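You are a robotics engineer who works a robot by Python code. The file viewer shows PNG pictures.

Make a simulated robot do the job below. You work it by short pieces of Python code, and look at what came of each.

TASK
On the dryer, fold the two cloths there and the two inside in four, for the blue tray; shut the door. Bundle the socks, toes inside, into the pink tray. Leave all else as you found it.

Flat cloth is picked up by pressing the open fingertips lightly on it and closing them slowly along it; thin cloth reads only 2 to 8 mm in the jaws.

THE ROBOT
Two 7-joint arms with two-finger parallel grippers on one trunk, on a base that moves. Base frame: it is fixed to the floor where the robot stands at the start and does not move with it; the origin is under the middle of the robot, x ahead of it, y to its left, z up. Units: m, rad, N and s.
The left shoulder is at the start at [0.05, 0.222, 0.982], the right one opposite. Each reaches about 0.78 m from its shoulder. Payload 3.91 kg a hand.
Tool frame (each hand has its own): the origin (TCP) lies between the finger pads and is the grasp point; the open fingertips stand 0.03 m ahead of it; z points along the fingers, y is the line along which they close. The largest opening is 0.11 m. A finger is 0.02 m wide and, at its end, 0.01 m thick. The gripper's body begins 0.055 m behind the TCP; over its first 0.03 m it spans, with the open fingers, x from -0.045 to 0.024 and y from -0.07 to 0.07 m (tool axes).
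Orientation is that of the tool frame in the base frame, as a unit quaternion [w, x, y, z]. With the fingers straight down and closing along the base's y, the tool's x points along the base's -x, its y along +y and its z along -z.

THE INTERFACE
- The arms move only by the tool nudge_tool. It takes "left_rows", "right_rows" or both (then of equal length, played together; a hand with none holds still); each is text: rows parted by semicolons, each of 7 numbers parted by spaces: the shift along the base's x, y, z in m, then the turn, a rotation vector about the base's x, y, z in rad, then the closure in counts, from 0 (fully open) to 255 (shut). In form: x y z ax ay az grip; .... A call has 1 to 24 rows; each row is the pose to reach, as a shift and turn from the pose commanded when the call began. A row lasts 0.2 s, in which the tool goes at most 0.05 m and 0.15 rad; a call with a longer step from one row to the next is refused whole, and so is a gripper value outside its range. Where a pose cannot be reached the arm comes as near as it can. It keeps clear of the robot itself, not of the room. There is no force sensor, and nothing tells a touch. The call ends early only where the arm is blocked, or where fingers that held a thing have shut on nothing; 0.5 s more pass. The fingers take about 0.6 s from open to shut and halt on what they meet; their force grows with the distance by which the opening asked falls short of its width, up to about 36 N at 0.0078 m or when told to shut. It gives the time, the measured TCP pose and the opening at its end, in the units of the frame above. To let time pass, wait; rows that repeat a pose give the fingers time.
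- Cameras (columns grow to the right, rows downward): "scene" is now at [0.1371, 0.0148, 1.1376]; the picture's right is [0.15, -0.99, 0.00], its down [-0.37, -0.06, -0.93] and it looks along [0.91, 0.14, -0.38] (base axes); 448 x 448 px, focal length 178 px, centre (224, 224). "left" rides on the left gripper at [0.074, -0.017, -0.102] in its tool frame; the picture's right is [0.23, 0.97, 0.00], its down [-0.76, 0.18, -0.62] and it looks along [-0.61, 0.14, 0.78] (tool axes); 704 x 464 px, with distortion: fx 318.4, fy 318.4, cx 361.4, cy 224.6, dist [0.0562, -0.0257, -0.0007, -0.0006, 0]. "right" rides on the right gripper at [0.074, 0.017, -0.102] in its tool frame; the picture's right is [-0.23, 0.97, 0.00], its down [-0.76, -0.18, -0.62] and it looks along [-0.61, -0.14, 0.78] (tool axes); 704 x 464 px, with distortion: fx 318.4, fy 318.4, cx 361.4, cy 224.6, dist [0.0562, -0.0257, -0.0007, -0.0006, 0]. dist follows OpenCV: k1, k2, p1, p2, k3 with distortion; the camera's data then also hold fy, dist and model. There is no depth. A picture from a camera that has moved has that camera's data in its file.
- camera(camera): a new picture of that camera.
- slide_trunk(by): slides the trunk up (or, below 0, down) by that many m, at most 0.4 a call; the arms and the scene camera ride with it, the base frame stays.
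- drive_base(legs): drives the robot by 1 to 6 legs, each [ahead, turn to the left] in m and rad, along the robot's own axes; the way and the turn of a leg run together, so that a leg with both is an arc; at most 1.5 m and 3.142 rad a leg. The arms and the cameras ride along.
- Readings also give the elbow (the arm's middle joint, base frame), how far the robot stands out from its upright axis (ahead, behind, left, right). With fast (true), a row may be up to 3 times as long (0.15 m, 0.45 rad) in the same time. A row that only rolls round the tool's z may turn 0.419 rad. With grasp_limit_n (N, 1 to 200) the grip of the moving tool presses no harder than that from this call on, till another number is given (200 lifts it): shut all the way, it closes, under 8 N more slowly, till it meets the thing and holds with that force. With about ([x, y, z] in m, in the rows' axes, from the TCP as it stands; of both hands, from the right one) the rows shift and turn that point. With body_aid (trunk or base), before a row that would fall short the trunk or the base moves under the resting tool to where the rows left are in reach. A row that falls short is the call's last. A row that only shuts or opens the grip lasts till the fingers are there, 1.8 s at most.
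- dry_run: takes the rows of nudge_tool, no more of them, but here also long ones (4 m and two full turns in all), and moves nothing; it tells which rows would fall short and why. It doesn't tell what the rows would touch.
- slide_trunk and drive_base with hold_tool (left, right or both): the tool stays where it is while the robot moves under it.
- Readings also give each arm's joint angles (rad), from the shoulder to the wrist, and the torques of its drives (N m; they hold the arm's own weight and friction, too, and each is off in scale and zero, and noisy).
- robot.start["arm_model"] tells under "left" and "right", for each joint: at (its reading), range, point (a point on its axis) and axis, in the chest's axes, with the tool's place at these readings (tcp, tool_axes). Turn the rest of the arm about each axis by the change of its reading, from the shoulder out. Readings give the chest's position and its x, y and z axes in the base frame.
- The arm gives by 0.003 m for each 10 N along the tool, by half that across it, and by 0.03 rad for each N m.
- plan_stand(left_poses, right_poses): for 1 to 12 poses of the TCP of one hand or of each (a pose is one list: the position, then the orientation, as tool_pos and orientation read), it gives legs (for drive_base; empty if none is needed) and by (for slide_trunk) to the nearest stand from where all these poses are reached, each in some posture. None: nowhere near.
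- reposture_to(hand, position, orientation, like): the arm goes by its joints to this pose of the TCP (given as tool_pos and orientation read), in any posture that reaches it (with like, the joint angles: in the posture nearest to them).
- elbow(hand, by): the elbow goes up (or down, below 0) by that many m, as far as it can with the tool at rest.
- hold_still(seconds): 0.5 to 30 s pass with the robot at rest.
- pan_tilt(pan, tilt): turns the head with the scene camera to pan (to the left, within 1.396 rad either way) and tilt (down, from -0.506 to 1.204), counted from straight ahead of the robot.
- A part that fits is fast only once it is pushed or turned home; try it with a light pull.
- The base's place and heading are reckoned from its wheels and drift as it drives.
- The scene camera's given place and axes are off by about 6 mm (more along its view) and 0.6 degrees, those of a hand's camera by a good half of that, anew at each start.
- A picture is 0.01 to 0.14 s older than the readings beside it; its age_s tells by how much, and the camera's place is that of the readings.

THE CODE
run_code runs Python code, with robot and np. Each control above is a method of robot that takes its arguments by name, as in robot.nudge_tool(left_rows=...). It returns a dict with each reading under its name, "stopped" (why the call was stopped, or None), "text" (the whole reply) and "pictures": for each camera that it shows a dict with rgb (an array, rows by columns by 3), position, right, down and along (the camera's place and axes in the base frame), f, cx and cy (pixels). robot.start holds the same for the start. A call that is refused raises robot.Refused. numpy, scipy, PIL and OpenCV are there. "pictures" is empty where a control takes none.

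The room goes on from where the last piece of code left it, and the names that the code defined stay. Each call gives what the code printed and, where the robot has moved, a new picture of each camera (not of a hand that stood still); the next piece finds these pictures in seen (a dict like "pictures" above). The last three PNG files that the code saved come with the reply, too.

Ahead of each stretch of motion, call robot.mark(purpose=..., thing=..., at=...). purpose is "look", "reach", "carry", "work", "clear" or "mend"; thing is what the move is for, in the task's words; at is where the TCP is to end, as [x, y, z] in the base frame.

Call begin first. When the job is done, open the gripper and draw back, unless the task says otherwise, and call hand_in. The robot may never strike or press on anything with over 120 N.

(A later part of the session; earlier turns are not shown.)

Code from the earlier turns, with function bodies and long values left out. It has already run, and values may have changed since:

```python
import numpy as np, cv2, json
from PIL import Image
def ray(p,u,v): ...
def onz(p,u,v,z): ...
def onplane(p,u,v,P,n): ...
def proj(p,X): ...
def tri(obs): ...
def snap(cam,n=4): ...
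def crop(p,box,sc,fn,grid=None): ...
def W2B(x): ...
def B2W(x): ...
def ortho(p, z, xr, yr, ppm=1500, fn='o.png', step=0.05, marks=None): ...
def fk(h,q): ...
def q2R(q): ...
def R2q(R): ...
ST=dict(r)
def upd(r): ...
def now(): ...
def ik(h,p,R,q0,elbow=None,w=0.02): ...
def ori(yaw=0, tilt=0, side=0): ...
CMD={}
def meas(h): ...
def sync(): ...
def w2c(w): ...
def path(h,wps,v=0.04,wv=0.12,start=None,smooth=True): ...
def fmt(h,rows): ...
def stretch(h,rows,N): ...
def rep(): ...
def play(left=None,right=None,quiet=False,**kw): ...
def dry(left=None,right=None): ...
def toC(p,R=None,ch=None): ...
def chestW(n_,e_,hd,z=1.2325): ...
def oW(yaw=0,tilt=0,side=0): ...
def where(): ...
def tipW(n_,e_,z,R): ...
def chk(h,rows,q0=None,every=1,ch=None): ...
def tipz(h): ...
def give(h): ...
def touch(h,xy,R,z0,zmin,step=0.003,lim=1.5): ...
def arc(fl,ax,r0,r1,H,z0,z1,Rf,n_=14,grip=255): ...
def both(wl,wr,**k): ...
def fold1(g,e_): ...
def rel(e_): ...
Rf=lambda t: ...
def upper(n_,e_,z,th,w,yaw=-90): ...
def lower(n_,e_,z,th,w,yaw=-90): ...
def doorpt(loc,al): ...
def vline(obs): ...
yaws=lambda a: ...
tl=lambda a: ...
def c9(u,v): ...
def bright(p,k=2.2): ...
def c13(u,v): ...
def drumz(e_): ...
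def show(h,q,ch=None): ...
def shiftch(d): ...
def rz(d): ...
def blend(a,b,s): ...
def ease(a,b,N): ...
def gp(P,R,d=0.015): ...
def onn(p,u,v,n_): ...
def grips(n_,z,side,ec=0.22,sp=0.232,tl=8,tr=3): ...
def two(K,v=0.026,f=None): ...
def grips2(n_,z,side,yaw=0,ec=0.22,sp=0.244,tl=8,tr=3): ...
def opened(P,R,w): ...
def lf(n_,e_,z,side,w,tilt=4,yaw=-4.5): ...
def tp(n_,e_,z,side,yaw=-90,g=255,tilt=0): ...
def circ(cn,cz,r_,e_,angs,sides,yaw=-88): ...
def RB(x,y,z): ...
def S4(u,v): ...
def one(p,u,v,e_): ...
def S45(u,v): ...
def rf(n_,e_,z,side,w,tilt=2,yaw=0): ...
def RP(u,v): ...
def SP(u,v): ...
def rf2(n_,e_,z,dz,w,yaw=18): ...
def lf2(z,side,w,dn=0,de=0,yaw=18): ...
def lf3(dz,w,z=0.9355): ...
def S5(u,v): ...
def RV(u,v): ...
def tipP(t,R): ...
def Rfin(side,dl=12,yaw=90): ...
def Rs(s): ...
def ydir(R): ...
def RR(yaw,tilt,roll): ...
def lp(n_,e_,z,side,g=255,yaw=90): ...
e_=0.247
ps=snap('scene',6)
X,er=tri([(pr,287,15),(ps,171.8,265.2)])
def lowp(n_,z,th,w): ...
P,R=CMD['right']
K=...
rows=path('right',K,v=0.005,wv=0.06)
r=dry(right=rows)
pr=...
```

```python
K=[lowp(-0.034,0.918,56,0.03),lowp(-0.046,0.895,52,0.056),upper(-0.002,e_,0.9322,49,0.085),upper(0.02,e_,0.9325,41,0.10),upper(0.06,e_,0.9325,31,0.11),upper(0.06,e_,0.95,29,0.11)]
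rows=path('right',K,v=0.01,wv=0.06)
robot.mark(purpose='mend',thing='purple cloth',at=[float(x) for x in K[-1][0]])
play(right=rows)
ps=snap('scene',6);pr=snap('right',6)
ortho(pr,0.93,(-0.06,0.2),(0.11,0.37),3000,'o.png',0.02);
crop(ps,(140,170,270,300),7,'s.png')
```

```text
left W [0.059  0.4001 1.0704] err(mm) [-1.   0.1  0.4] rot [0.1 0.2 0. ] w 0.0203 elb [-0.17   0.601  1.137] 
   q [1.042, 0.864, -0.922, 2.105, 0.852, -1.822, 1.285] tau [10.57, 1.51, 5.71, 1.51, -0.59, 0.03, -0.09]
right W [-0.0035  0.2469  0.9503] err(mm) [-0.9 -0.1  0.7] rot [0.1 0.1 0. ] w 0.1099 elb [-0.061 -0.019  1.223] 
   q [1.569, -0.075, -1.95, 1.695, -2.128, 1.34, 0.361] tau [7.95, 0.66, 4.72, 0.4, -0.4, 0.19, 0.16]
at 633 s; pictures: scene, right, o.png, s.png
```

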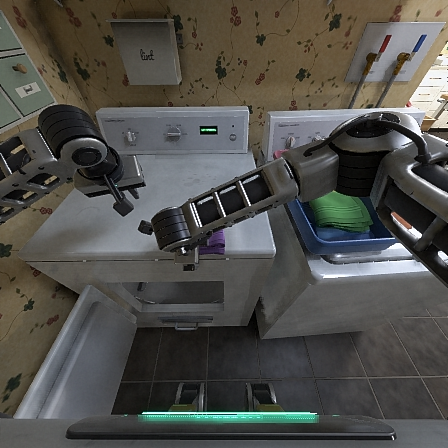

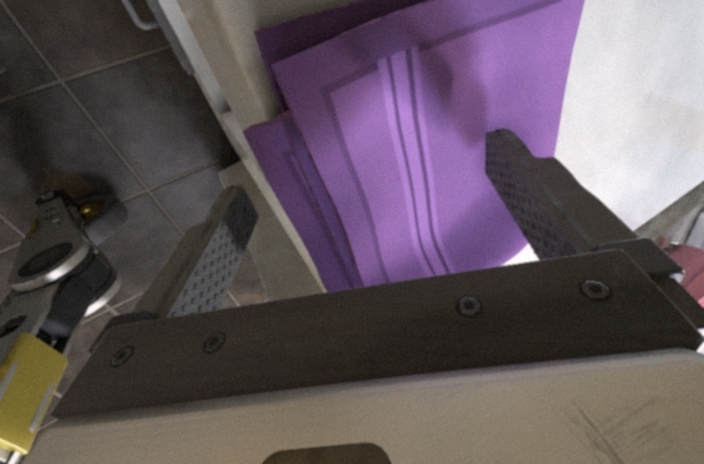

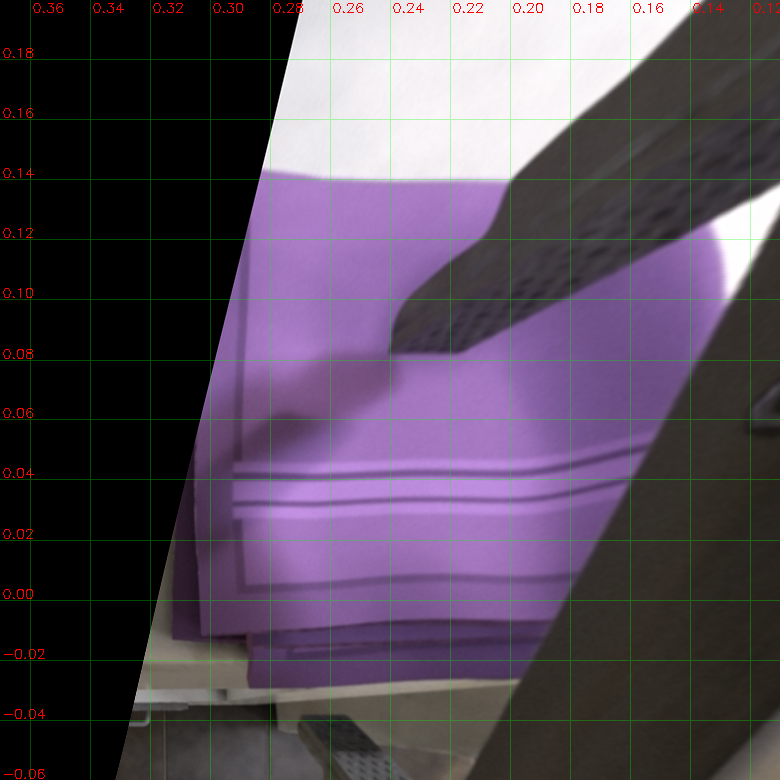

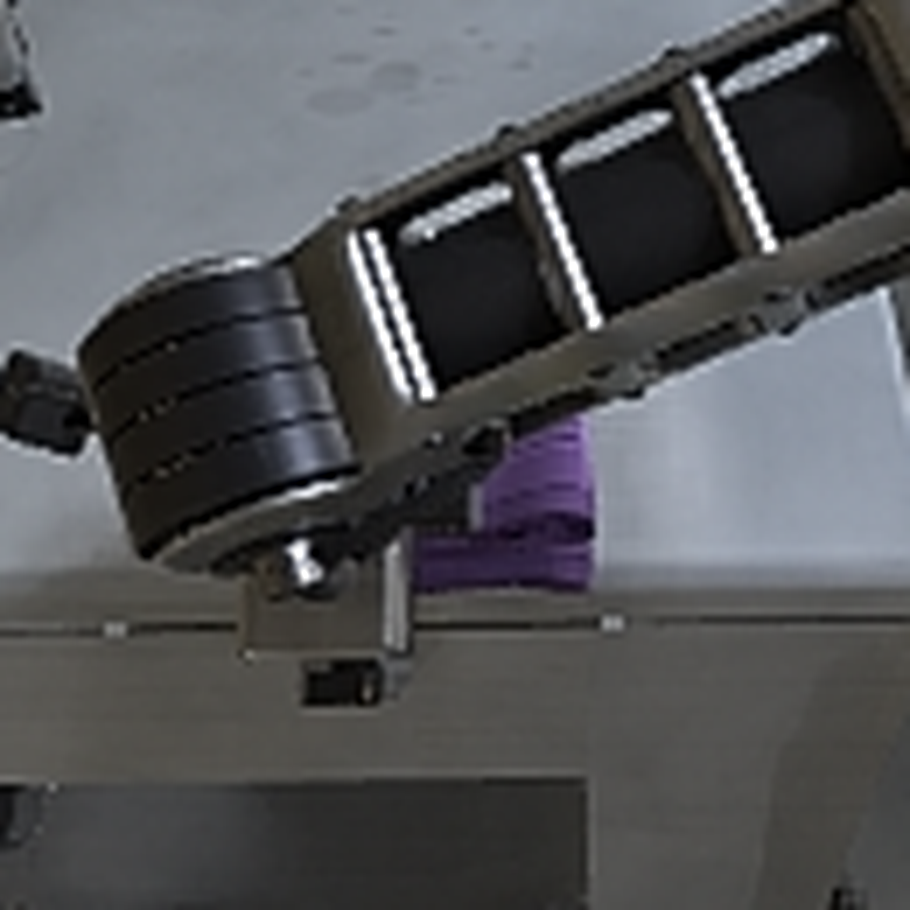

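```python
def vp(n_,e_,z,yaw,w=0.055):
    R=oW(yaw,0,0);return (tipW(n_,e_,z,R),R,w2c(w))
K=[(*upper(0.062,e_,0.962,10,0.11),0.02),(*vp(0.042,0.244,0.957,-90,0.07),0.02),(*vp(0.05,0.243,0.945,-90),0.012),(*vp(0.05,0.243,0.9322,-90),0.007),(*vp(0.076,0.243,0.9322,-92),0.01),vp(0.08,0.235,0.9322,-135),vp(0.078,0.228,0.9322,-180)]
rows=path('right',K,v=0.01,wv=0.1)
chk('right',rows,every=5)
r=dry(right=rows)
if 'every row' in r['text']:
    robot.mark(purpose='mend',thing='purple cloth',at=[float(x) for x in rows[-1][0]])
    play(right=rows)
    ps=snap('scene',6);pr=snap('right',6)
    crop(ps,(140,170,270,300),7,'s.png')
    ortho(pr,0.93,(-0.06,0.2),(0.11,0.37),3000,'o.png',0.02);
```

```text
0 [-0.001  0.247  0.958] [ 1.57 -0.05 -1.9   1.66 -2.03  1.33  0.27] err 0.0000 0.000 elb [-0.06 -0.03  1.23]
5 [0.042 0.244 0.987] [ 1.52 -0.06 -1.69  1.22 -1.57  1.44 -0.29] err 0.0000 0.000 elb [-0.06 -0.02  1.21]
10 [0.059 0.243 0.962] [ 1.48 -0.09 -1.72  1.11 -1.59  1.41 -0.36] err 0.0000 0.000 elb [-0.06 -0.01  1.2 ]
15 [0.077 0.24  0.962] [ 1.47 -0.11 -1.71  1.01 -1.59  1.41 -0.13] err 0.0000 0.000 elb [-0.06 -0.01  1.2 ]
20 [0.08  0.235 0.962] [ 1.47 -0.1  -1.71  1.01 -1.59  1.41  0.33] err 0.0000 0.000 elb [-0.06 -0.01  1.2 ]
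25 [0.079 0.231 0.962] [ 1.47 -0.08 -1.71  1.04 -1.59  1.41  0.83] err 0.0000 0.000 elb [-0.06 -0.02  1.2 ]
28 [0.078 0.228 0.962] [ 1.47 -0.07 -1.71  1.06 -1.59  1.41  1.13] err 0.0000 0.000 elb [-0.06 -0.02  1.2 ]
every row is in reach
left W [0.0587 0.4002 1.0706] err(mm) [-1.3  0.2  0.6] rot [0.  0.2 0. ] w 0.0203 elb [-0.17   0.601  1.137] 
   q [1.04, 0.864, -0.922, 2.105, 0.852, -1.822, 1.285] tau [10.64, 1.85, 5.14, 1.67, -0.6, 0.05, -0.1]
right W [0.0776 0.228  0.9652] err(mm) [-0.4  0.   3. ] rot [ 0.1 -0.1  0.2] w 0.0543 elb [-0.062 -0.021  1.203] 
   q [1.489, -0.065, -1.724, 1.063, -1.573, 1.398, 1.127] tau [8.34, 0.43, 3.33, 0.37, -0.07, 0.02, 0.18]
at 640 s; pictures: scene, right, s.png, o.png
```

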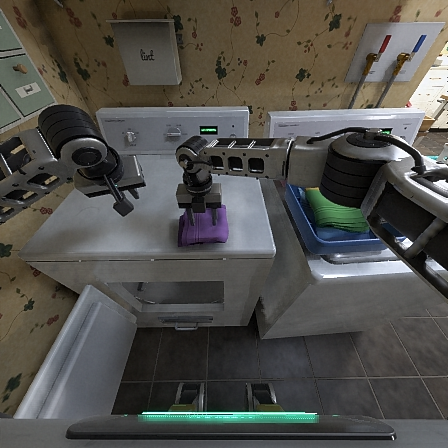

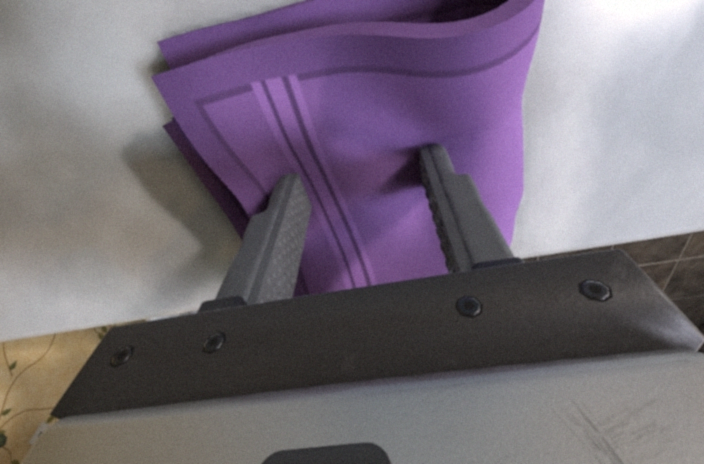

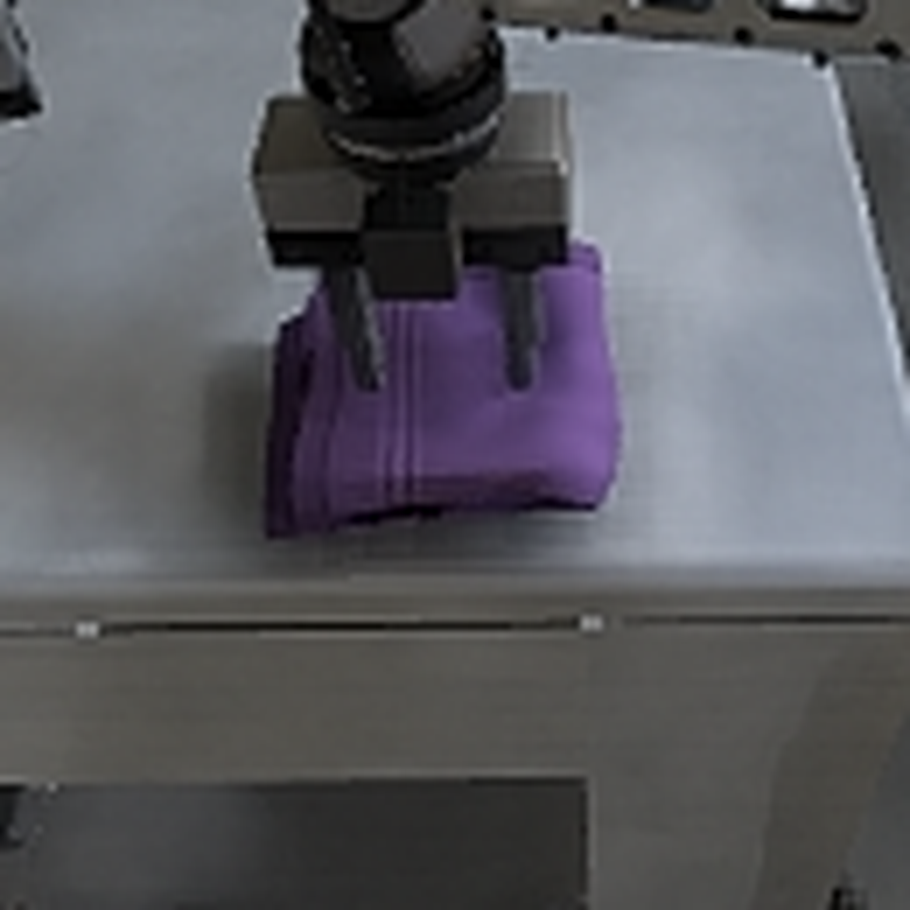

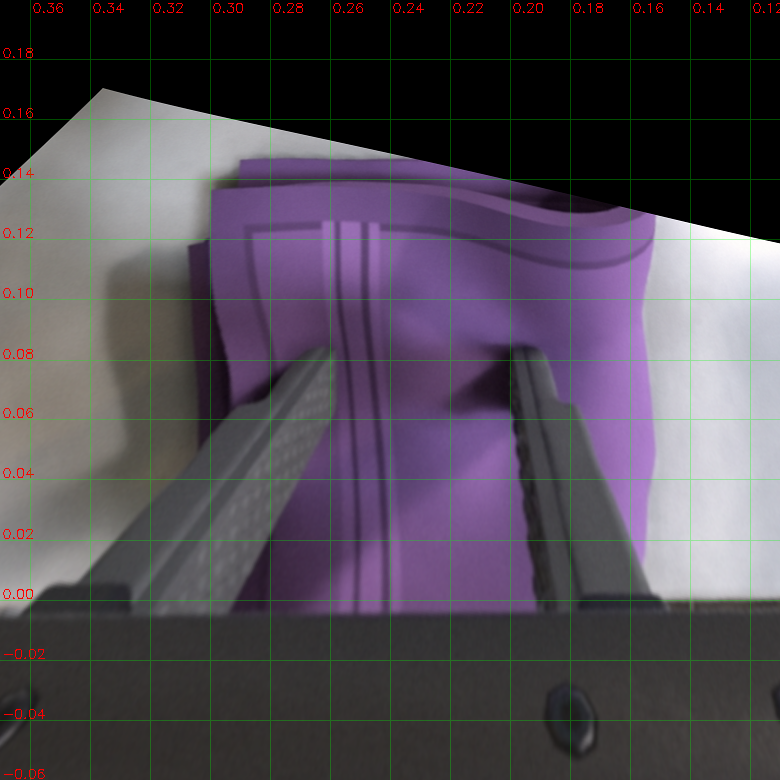

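```python
ortho(ps,0.93,(-0.06,0.2),(0.11,0.37),3000,'o.png',0.02);
e_=0.236
K=[(*vp(0.076,0.228,0.965,-180,0.06),0.015),(*vp(0.05,0.232,0.99,-135,0.085),0.03),(*upper(0.05,e_,0.995,12,0.11),0.03),(*upper(0.053,e_,0.97,29,0.11),0.02),(*upper(0.053,e_,0.9335,31,0.11),0.01),(*upper(0.025,e_,0.933,39,0.105),0.012),(*upper(-0.004,e_,0.9325,48,0.09),0.012)]
rows=path('right',K,v=0.02,wv=0.14)
for x in rows[8:22:2]: print(B2W(x[0]+0.03*x[1][:,2]-x[1][:,1]*(1-x[2]/255)*0.055).round(3))
r=dry(right=rows)
if 'every row' in r['text']:
    robot.mark(purpose='reach',thing='purple cloth',at=[float(x) for x in rows[-1][0]])
    play(right=rows)
    ps=snap('scene',6);pr=snap('right',6)
    crop(bright(pr,1.6),(200,0,600,300),2.6,'r.png')
    crop(ps,(140,170,270,300),7,'s.png')
```

```text
[0.02  0.262 0.99 ]
[-0.008  0.256  0.984]
[-0.034  0.247  0.978]
[-0.058  0.236  0.972]
[-0.048  0.236  0.935]
[-0.043  0.236  0.907]
[-0.042  0.236  0.887]
every row is in reach
left W [0.0588 0.4002 1.0704] err(mm) [-1.2  0.2  0.4] rot [0.1 0.2 0. ] w 0.0203 elb [-0.17   0.601  1.137] 
   q [1.04, 0.864, -0.923, 2.105, 0.852, -1.822, 1.285] tau [10.91, 1.27, 5.31, 1.26, -0.53, 0.01, -0.1]
right W [-0.0575  0.2365  0.9202] err(mm) [-1.1  0.5  1.1] rot [ 0.1 -0.5 -0. ] w 0.0907 elb [-0.072  0.026  1.199] 
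   q [1.497, -0.239, -2.182, 1.864, -2.496, 1.602, 0.806] tau [5.54, -0.54, 3.64, 1.81, -0.11, 0.1, 0.18]
at 646 s; pictures: scene, right, o.png, r.png, s.png
```

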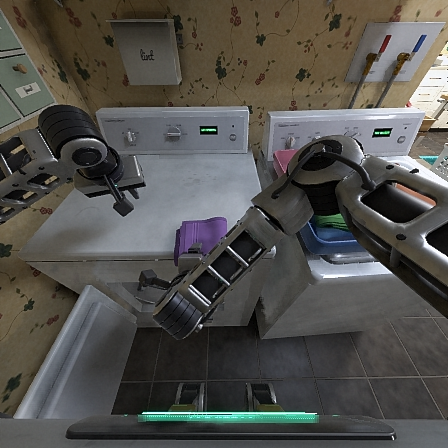

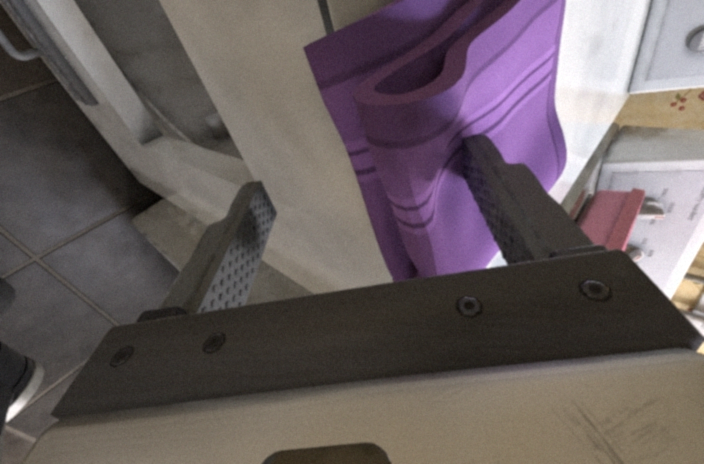

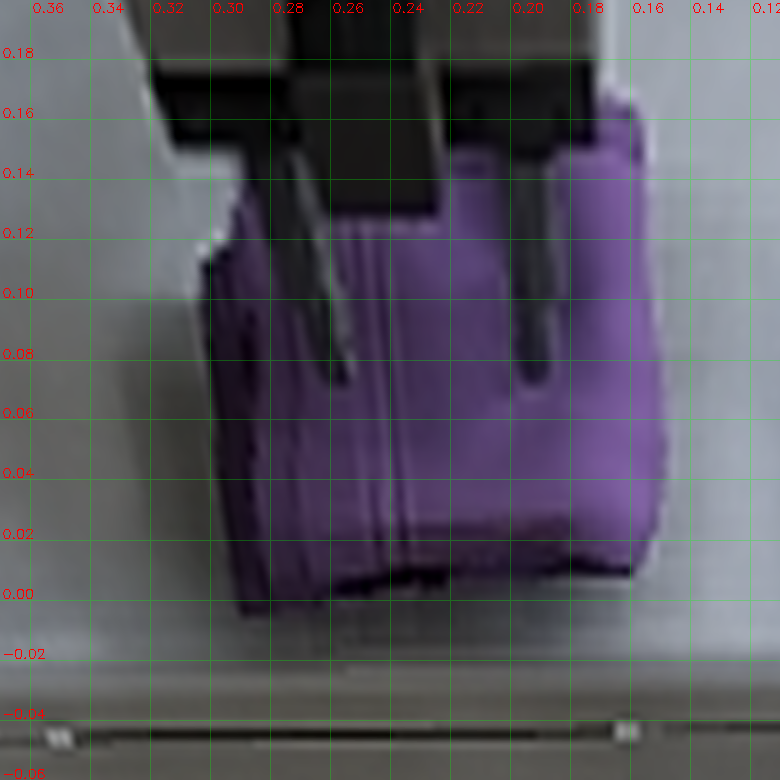

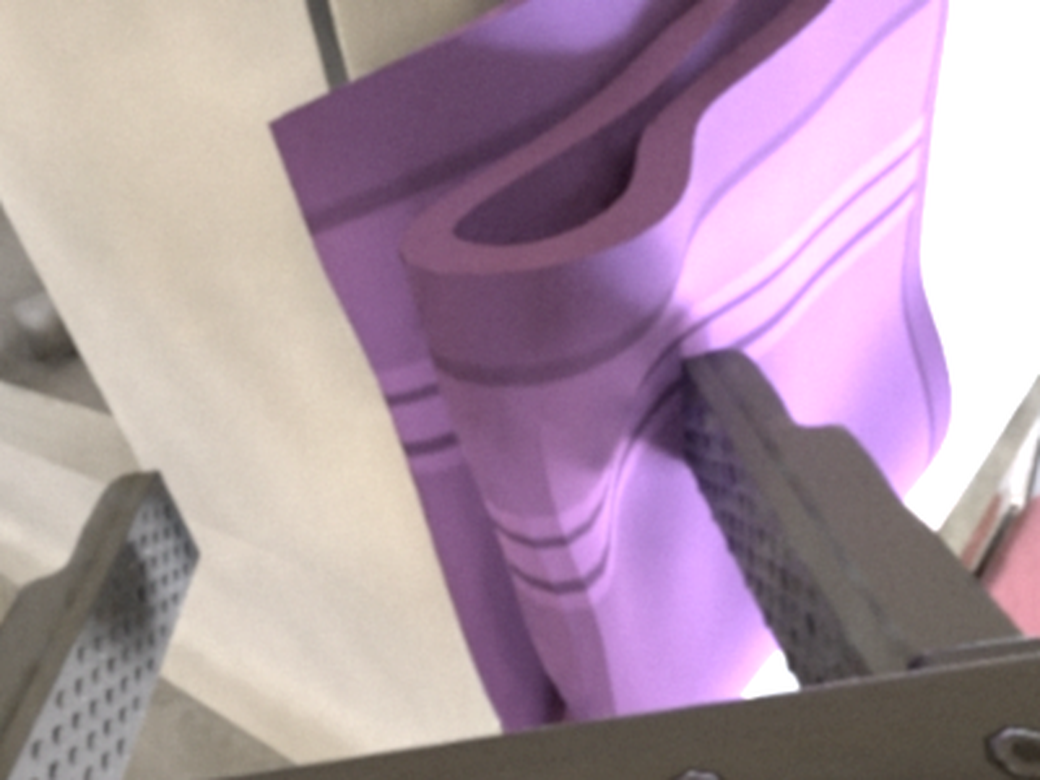

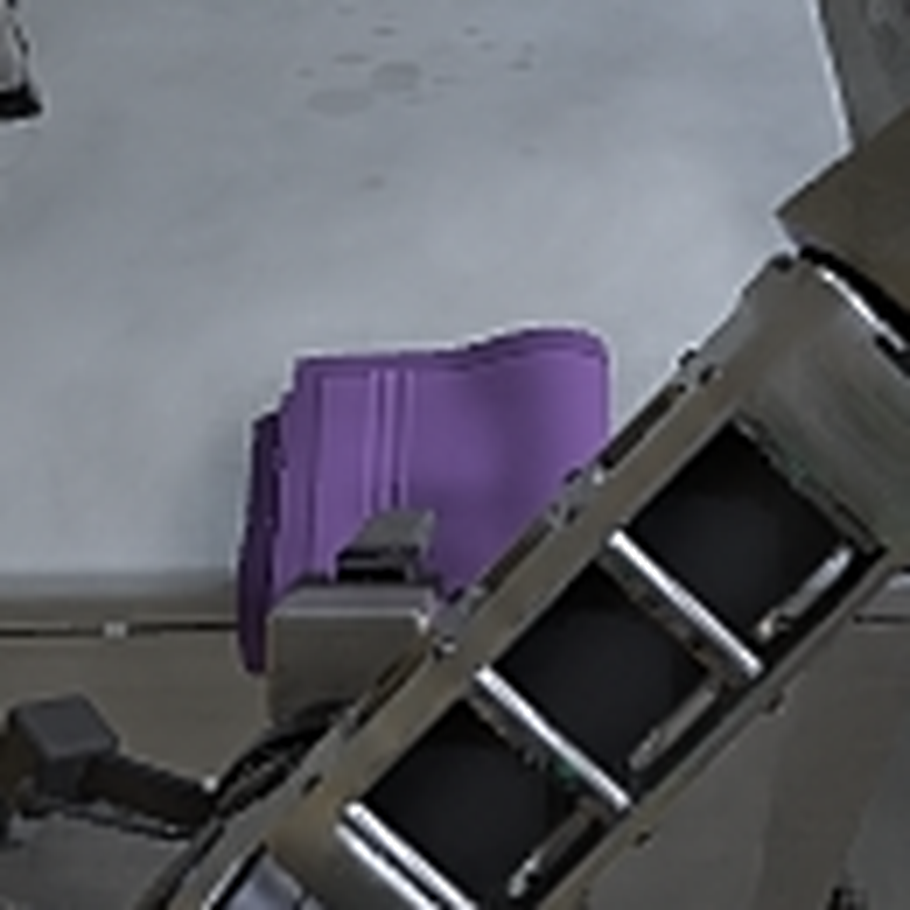

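```python
print(one(pr,364,198,0.24).round(3),one(pr,304,47,0.295).round(3))
def lowp(n_,z,th,w): return lower(n_,e_,z,th,w)
K=[upper(-0.004,e_,0.9325,57,0.078),upper(-0.004,e_,0.9325,64,0.058),lowp(-0.026,0.895,62,0.046),lowp(-0.027,0.912,59,0.034),lowp(-0.025,0.925,56,0.024)]
rows=path('right',K,v=0.006,wv=0.07)
r=dry(right=rows)
if 'every row' in r['text']:
    robot.mark(purpose='reach',thing='purple cloth',at=[float(x) for x in rows[-1][0]])
    play(right=rows)
    pr=snap('right',8)
    crop(bright(pr,1.8),(220,0,500,300),3.4,'r.png')
```

```text
[-0.052  0.24   0.918] [-0.052  0.295  0.909]
every row is in reach
left W [0.0591 0.4001 1.0704] err(mm) [-0.9  0.1  0.4] rot [0.1 0.2 0. ] w 0.0203 elb [-0.17   0.601  1.137] 
   q [1.04, 0.864, -0.922, 2.105, 0.852, -1.822, 1.285] tau [10.61, 1.89, 5.03, 1.64, -0.55, 0.05, -0.13]
right W [-0.0442  0.236   0.9513] err(mm) [-1.  -0.  -0.4] rot [ 0.  -0.2 -0.2] w 0.0243 elb [-0.073  0.032  1.215] 
   q [1.553, -0.26, -2.178, 1.888, -2.531, 1.698, 0.826] tau [6.92, 0.61, 4.27, 1.34, -0.46, 0.63, 0.1]
at 649 s; pictures: scene, right, r.png
```

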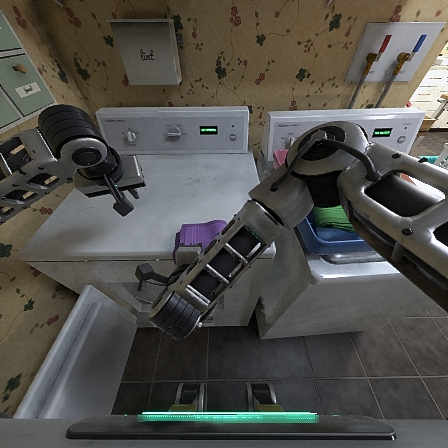

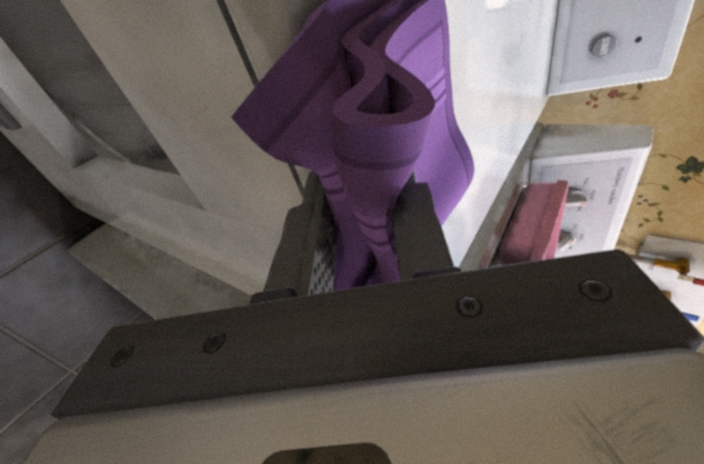

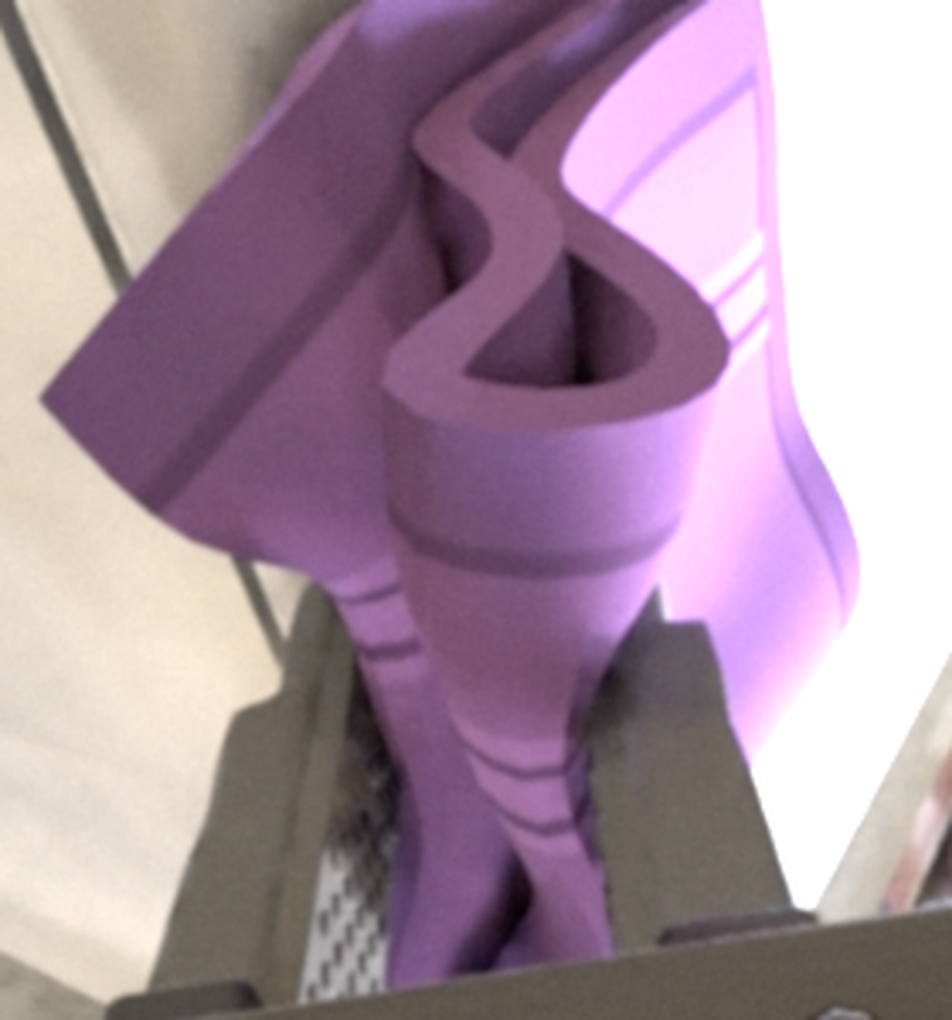

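```python
a=lowp(-0.023,0.927,55,0.012)
rows=path('right',[a],v=0.003,wv=0.07);rows+=[(a[0],a[1],255)]*3
play(right=rows,quiet=True);print(ST['right_width'])
up=[tp(-0.012,e_,0.955,53),tp(0.005,e_-0.01,0.99,50),tp(0.03,e_-0.04,1.04,48)]
robot.mark(purpose='carry',thing='purple cloth',at=[float(x) for x in tp(0.04,-0.157,1.02,50)[0]])
play(right=path('right',up,v=0.02))
ps=snap('scene',6);pr=snap('right',6)
crop(ps,(140,130,290,280),6,'s.png')
crop(bright(pr,1.6),(200,0,520,300),3.0,'r.png')
```

```text
0.0105
left W [0.0589 0.4001 1.0704] err(mm) [-1.1  0.1  0.4] rot [0.1 0.2 0. ] w 0.0203 elb [-0.17   0.601  1.137] 
   q [1.04, 0.864, -0.922, 2.105, 0.852, -1.822, 1.285] tau [10.56, 1.58, 5.14, 1.41, -0.62, -0.04, -0.13]
right W [0.0072 0.1962 1.0606] err(mm) [-0.5  0.2  0.5] rot [ 0.1 -0.1 -0.3] w 0.0105 elb [-0.065 -0.062  1.296] 
   q [1.813, 0.07, -1.909, 2.039, -2.267, 1.543, 0.513] tau [7.64, 1.51, 4.68, -0.77, -0.46, 0.24, 0.07]
at 654 s; pictures: scene, right, s.png, r.png
```

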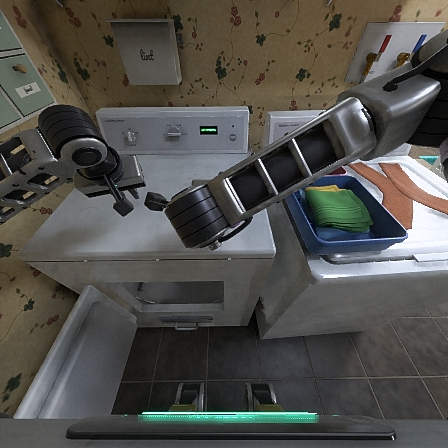

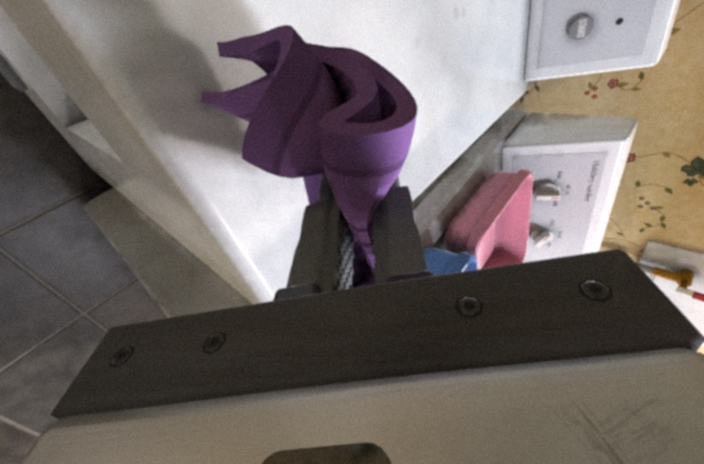

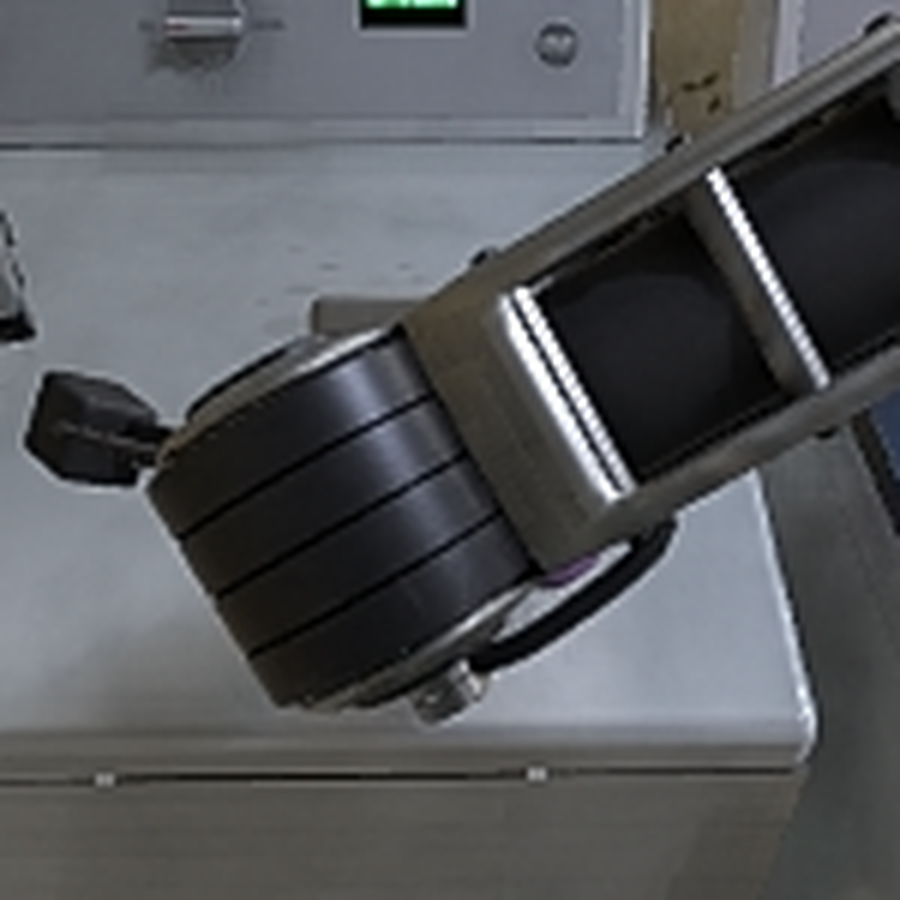

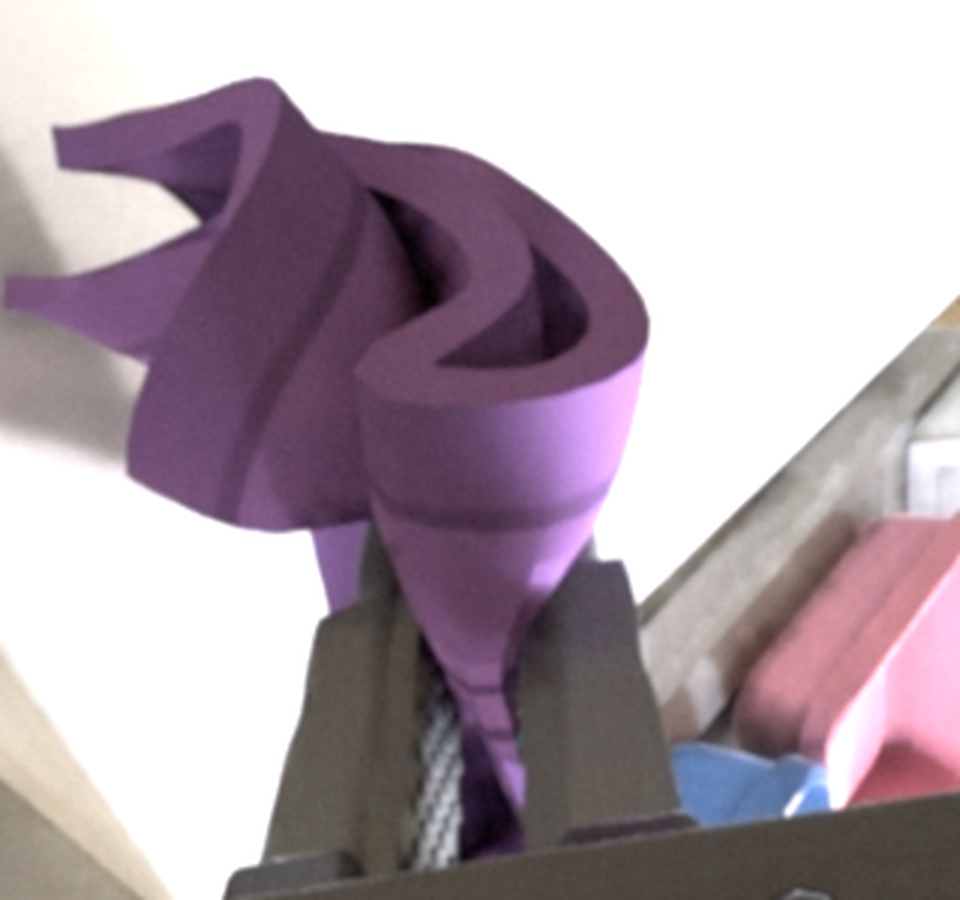

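```python
ortho(ps,1.005,(-0.1,0.3),(-0.34,0.02),2200,'o.png',0.02);
et=-0.152
K1=[tp(0.09,0.11,1.10,47),tp(0.15,0.02,1.145,47),tp(0.175,-0.08,1.15,48),tp(0.18,et,1.14,48)]
K2=[tp(0.176,et,1.115,49),tp(0.16,et,1.095,52),tp(0.135,et,1.078,56),tp(0.105,et,1.06,59),tp(0.08,et,1.047,60)]
rows1=path('right',K1,v=0.03);rows2=path('right',K2,v=0.012,start=rows1[-1])
chk('right',rows1+rows2,every=3)
r=dry(right=rows1+rows2)
```

```text
0 [0.02  0.179 1.072] [ 1.84  0.15 -1.9   2.06 -2.26  1.51  0.46] err 0.0000 0.000 elb [-0.07 -0.08  1.3 ]
3 [0.056 0.127 1.108] [ 1.93  0.36 -1.89  2.08 -2.2   1.4   0.28] err 0.0000 0.000 elb [-0.09 -0.15  1.32]
6 [0.098 0.065 1.143] [ 1.99  0.58 -1.89  2.04 -2.14  1.27  0.03] err 0.0000 0.000 elb [-0.12 -0.21  1.33]
9 [ 0.134 -0.005  1.167] [ 2.03  0.77 -1.91  1.96 -2.08  1.15 -0.23] err 0.0000 0.000 elb [-0.15 -0.25  1.33]
12 [ 0.153 -0.08   1.17 ] [ 2.04  0.95 -1.94  1.9  -2.04  1.04 -0.45] err 0.0000 0.000 elb [-0.19 -0.29  1.31]
15 [ 0.158 -0.152  1.16 ] [ 2.03  1.11 -1.96  1.83 -1.99  0.93 -0.67] err 0.0000 0.000 elb [-0.22 -0.32  1.29]
18 [ 0.153 -0.152  1.135] [ 1.98  1.13 -1.99  1.88 -2.09  0.89 -0.6 ] err 0.0000 0.000 elb [-0.22 -0.32  1.28]
21 [ 0.136 -0.152  1.113] [ 1.93  1.2  -2.    1.98 -2.27  0.85 -0.47] err 0.0000 0.000 elb [-0.24 -0.33  1.27]
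24 [ 0.11  -0.152  1.095] [ 1.87  1.29 -2.02  2.11 -2.5   0.84 -0.33] err 0.0000 0.000 elb [-0.26 -0.34  1.25]
27 [ 0.087 -0.152  1.08 ] [ 1.82  1.36 -2.03  2.2  -2.67  0.84 -0.23] err 0.0000 0.000 elb [-0.28 -0.35  1.24]
30 [ 0.062 -0.152  1.066] [ 1.77  1.43 -2.06  2.29 -2.81  0.85 -0.16] err 0.0000 0.000 elb [-0.3  -0.35  1.23]
31 [ 0.054 -0.152  1.062] [ 1.65  1.46 -1.96  2.31 -2.85  0.85 -0.15] err 0.0000 0.000 elb [-0.31 -0.35  1.23]
every row is in reach
at 654 s; pictures: scene, o.png
```

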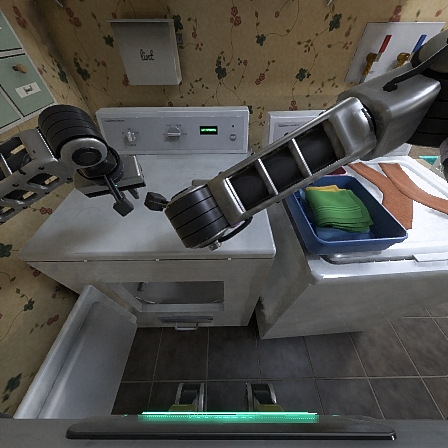

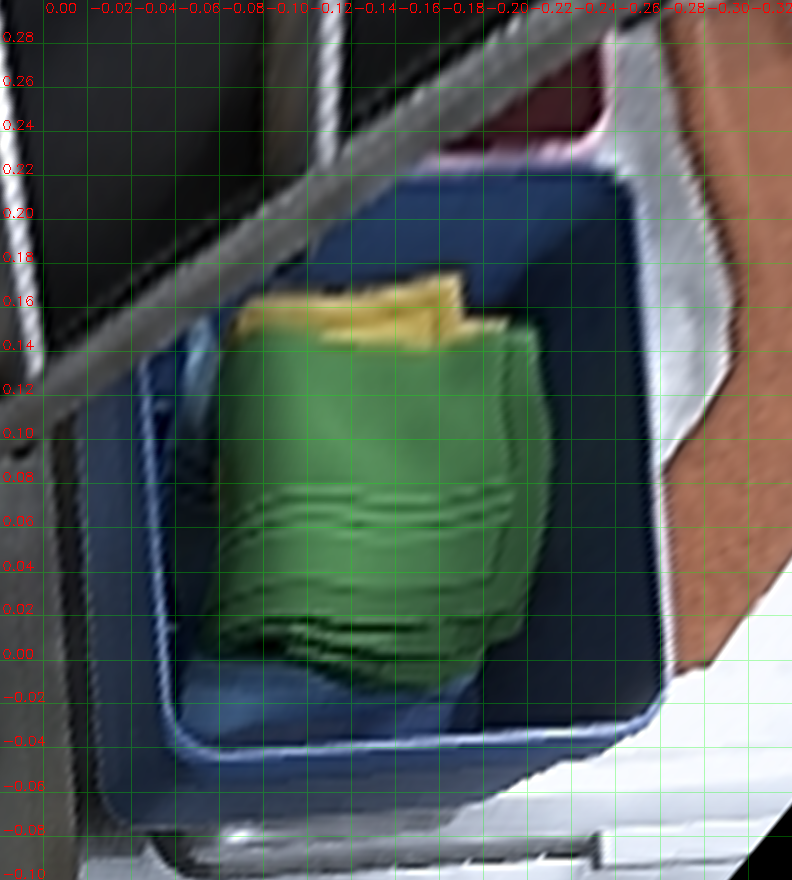

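```python
et=-0.147
K1=[tp(0.09,0.11,1.10,47),tp(0.15,0.02,1.145,47),tp(0.175,-0.08,1.15,48),tp(0.18,et,1.135,49)]
robot.mark(purpose='carry',thing='purple cloth',at=[float(x) for x in tp(0.06,et,1.03,50)[0]])
play(right=path('right',K1,v=0.03))
ps=snap('scene',6);pr=snap('right',6)
crop(ps,(270,110,420,260),6,'s.png')
crop(bright(pr,1.4),(130,0,560,300),2.4,'r.png')
```

```text
left W [0.059  0.4003 1.0703] err(mm) [-1.   0.3  0.3] rot [0.1 0.2 0. ] w 0.0203 elb [-0.17   0.601  1.137] 
   q [1.042, 0.864, -0.922, 2.105, 0.852, -1.822, 1.285] tau [10.78, 1.12, 5.29, 1.57, -0.54, 0.0, -0.18]
right W [ 0.1567 -0.1477  1.1544] err(mm) [-0.7 -0.7 -0.3] rot [ 0.  -0.1 -0.1] w 0.0105 elb [-0.219 -0.318  1.288] 
   q [2.021, 1.11, -1.969, 1.859, -2.039, 0.92, -0.625] tau [7.48, -3.2, 5.56, -0.86, -0.53, -0.45, 0.15]
at 658 s; pictures: scene, right, s.png, r.png
```

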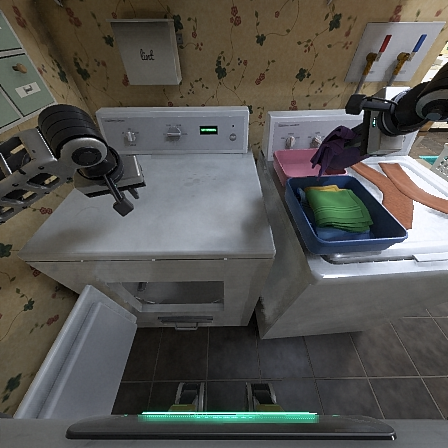

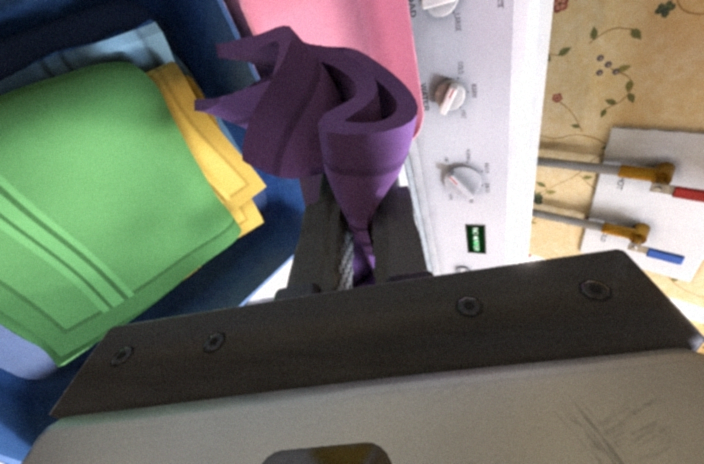

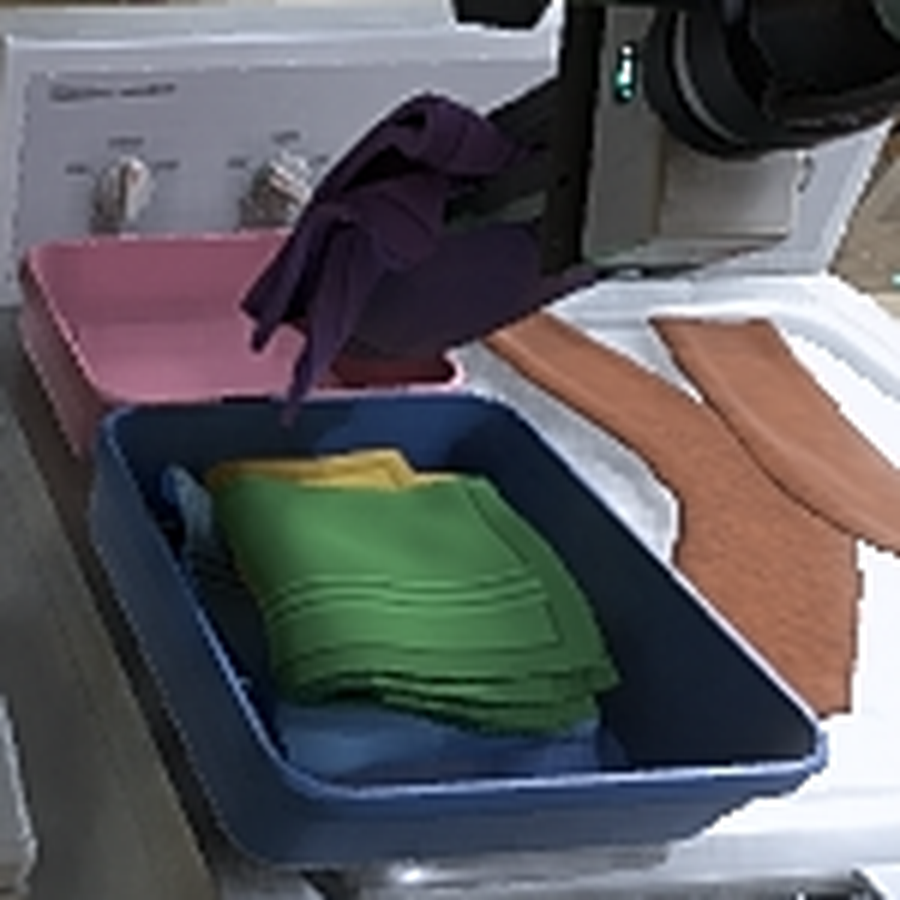

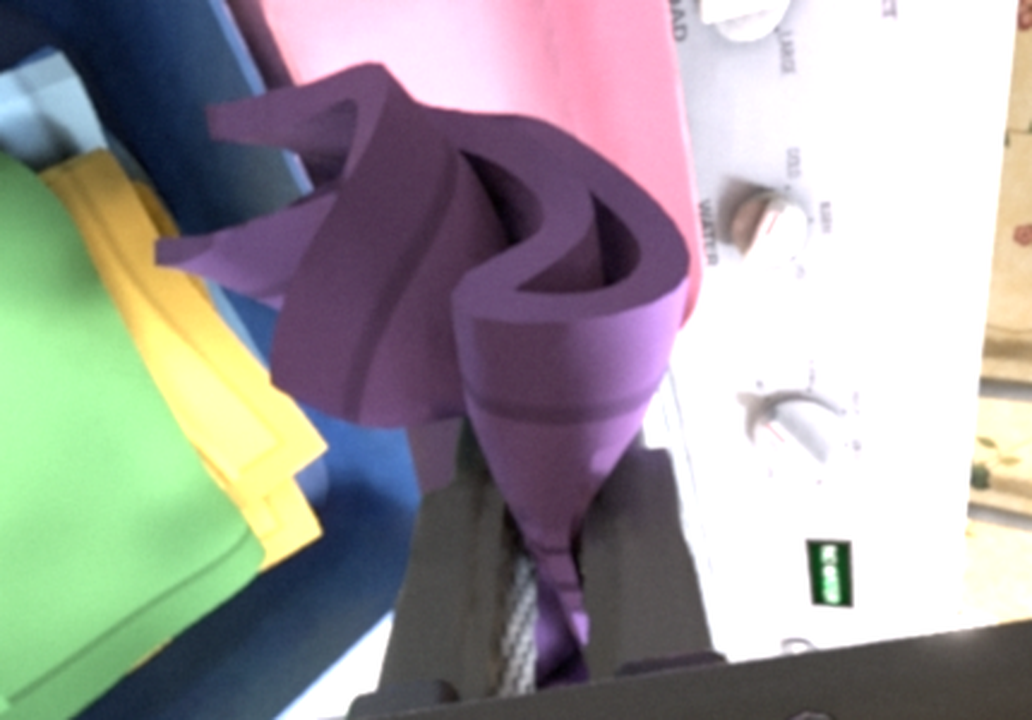

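```python
for a,b in [((318.2,180.8),(196,105)),((312.7,168.3),(218,50)),((335,155),(244,158)),((340,126.5),(370,120))]:
    X,er=tri([(ps,*a),(pr,*b)]);print(B2W(X).round(3),np.round(er,4))
```

```text
[ 0.162 -0.115  1.031] [0.0029 0.0029]
[ 0.172 -0.09   1.066] [0.0018 0.0018]
[ 0.137 -0.116  1.123] [0.0011 0.0011]
[ 0.14  -0.097  1.188] [0.0013 0.0013]
at 658 s; pictures: none, as the robot has not moved
```

```python
K2=[tp(0.188,et,1.105,49),tp(0.183,et,1.089,50),tp(0.14,et,1.083,54,-88),tp(0.11,et,1.069,57,-86),tp(0.085,et,1.052,56,-86),tp(0.066,et,1.038,53,-87)]
rows=path('right',K2,v=0.012)
r=dry(right=rows)
if 'every row' in r['text']:
    play(right=rows)
    ps=snap('scene',6);pr=snap('right',6)
    crop(ps,(270,130,420,280),6,'s.png')
    crop(bright(pr,1.2),(100,0,600,300),2.1,'r.png')
```

```text
every row is in reach
left W [0.059  0.4001 1.0704] err(mm) [-1.   0.1  0.4] rot [0.1 0.2 0. ] w 0.0203 elb [-0.17   0.601  1.137] 
   q [1.042, 0.864, -0.922, 2.105, 0.853, -1.824, 1.285] tau [10.8, 1.5, 5.2, 1.6, -0.57, -0.02, -0.1]
right W [ 0.0412 -0.1486  1.0556] err(mm) [-0.8 -0.4 -0.5] rot [-0.2 -0.1 -0.1] w 0.0103 elb [-0.312 -0.354  1.231] 
   q [1.785, 1.482, -2.047, 2.321, -2.62, 0.84, -0.34] tau [4.4, -1.59, 4.86, 1.91, -0.47, -0.26, 0.03]
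at 662 s; pictures: scene, right, s.png, r.png
```

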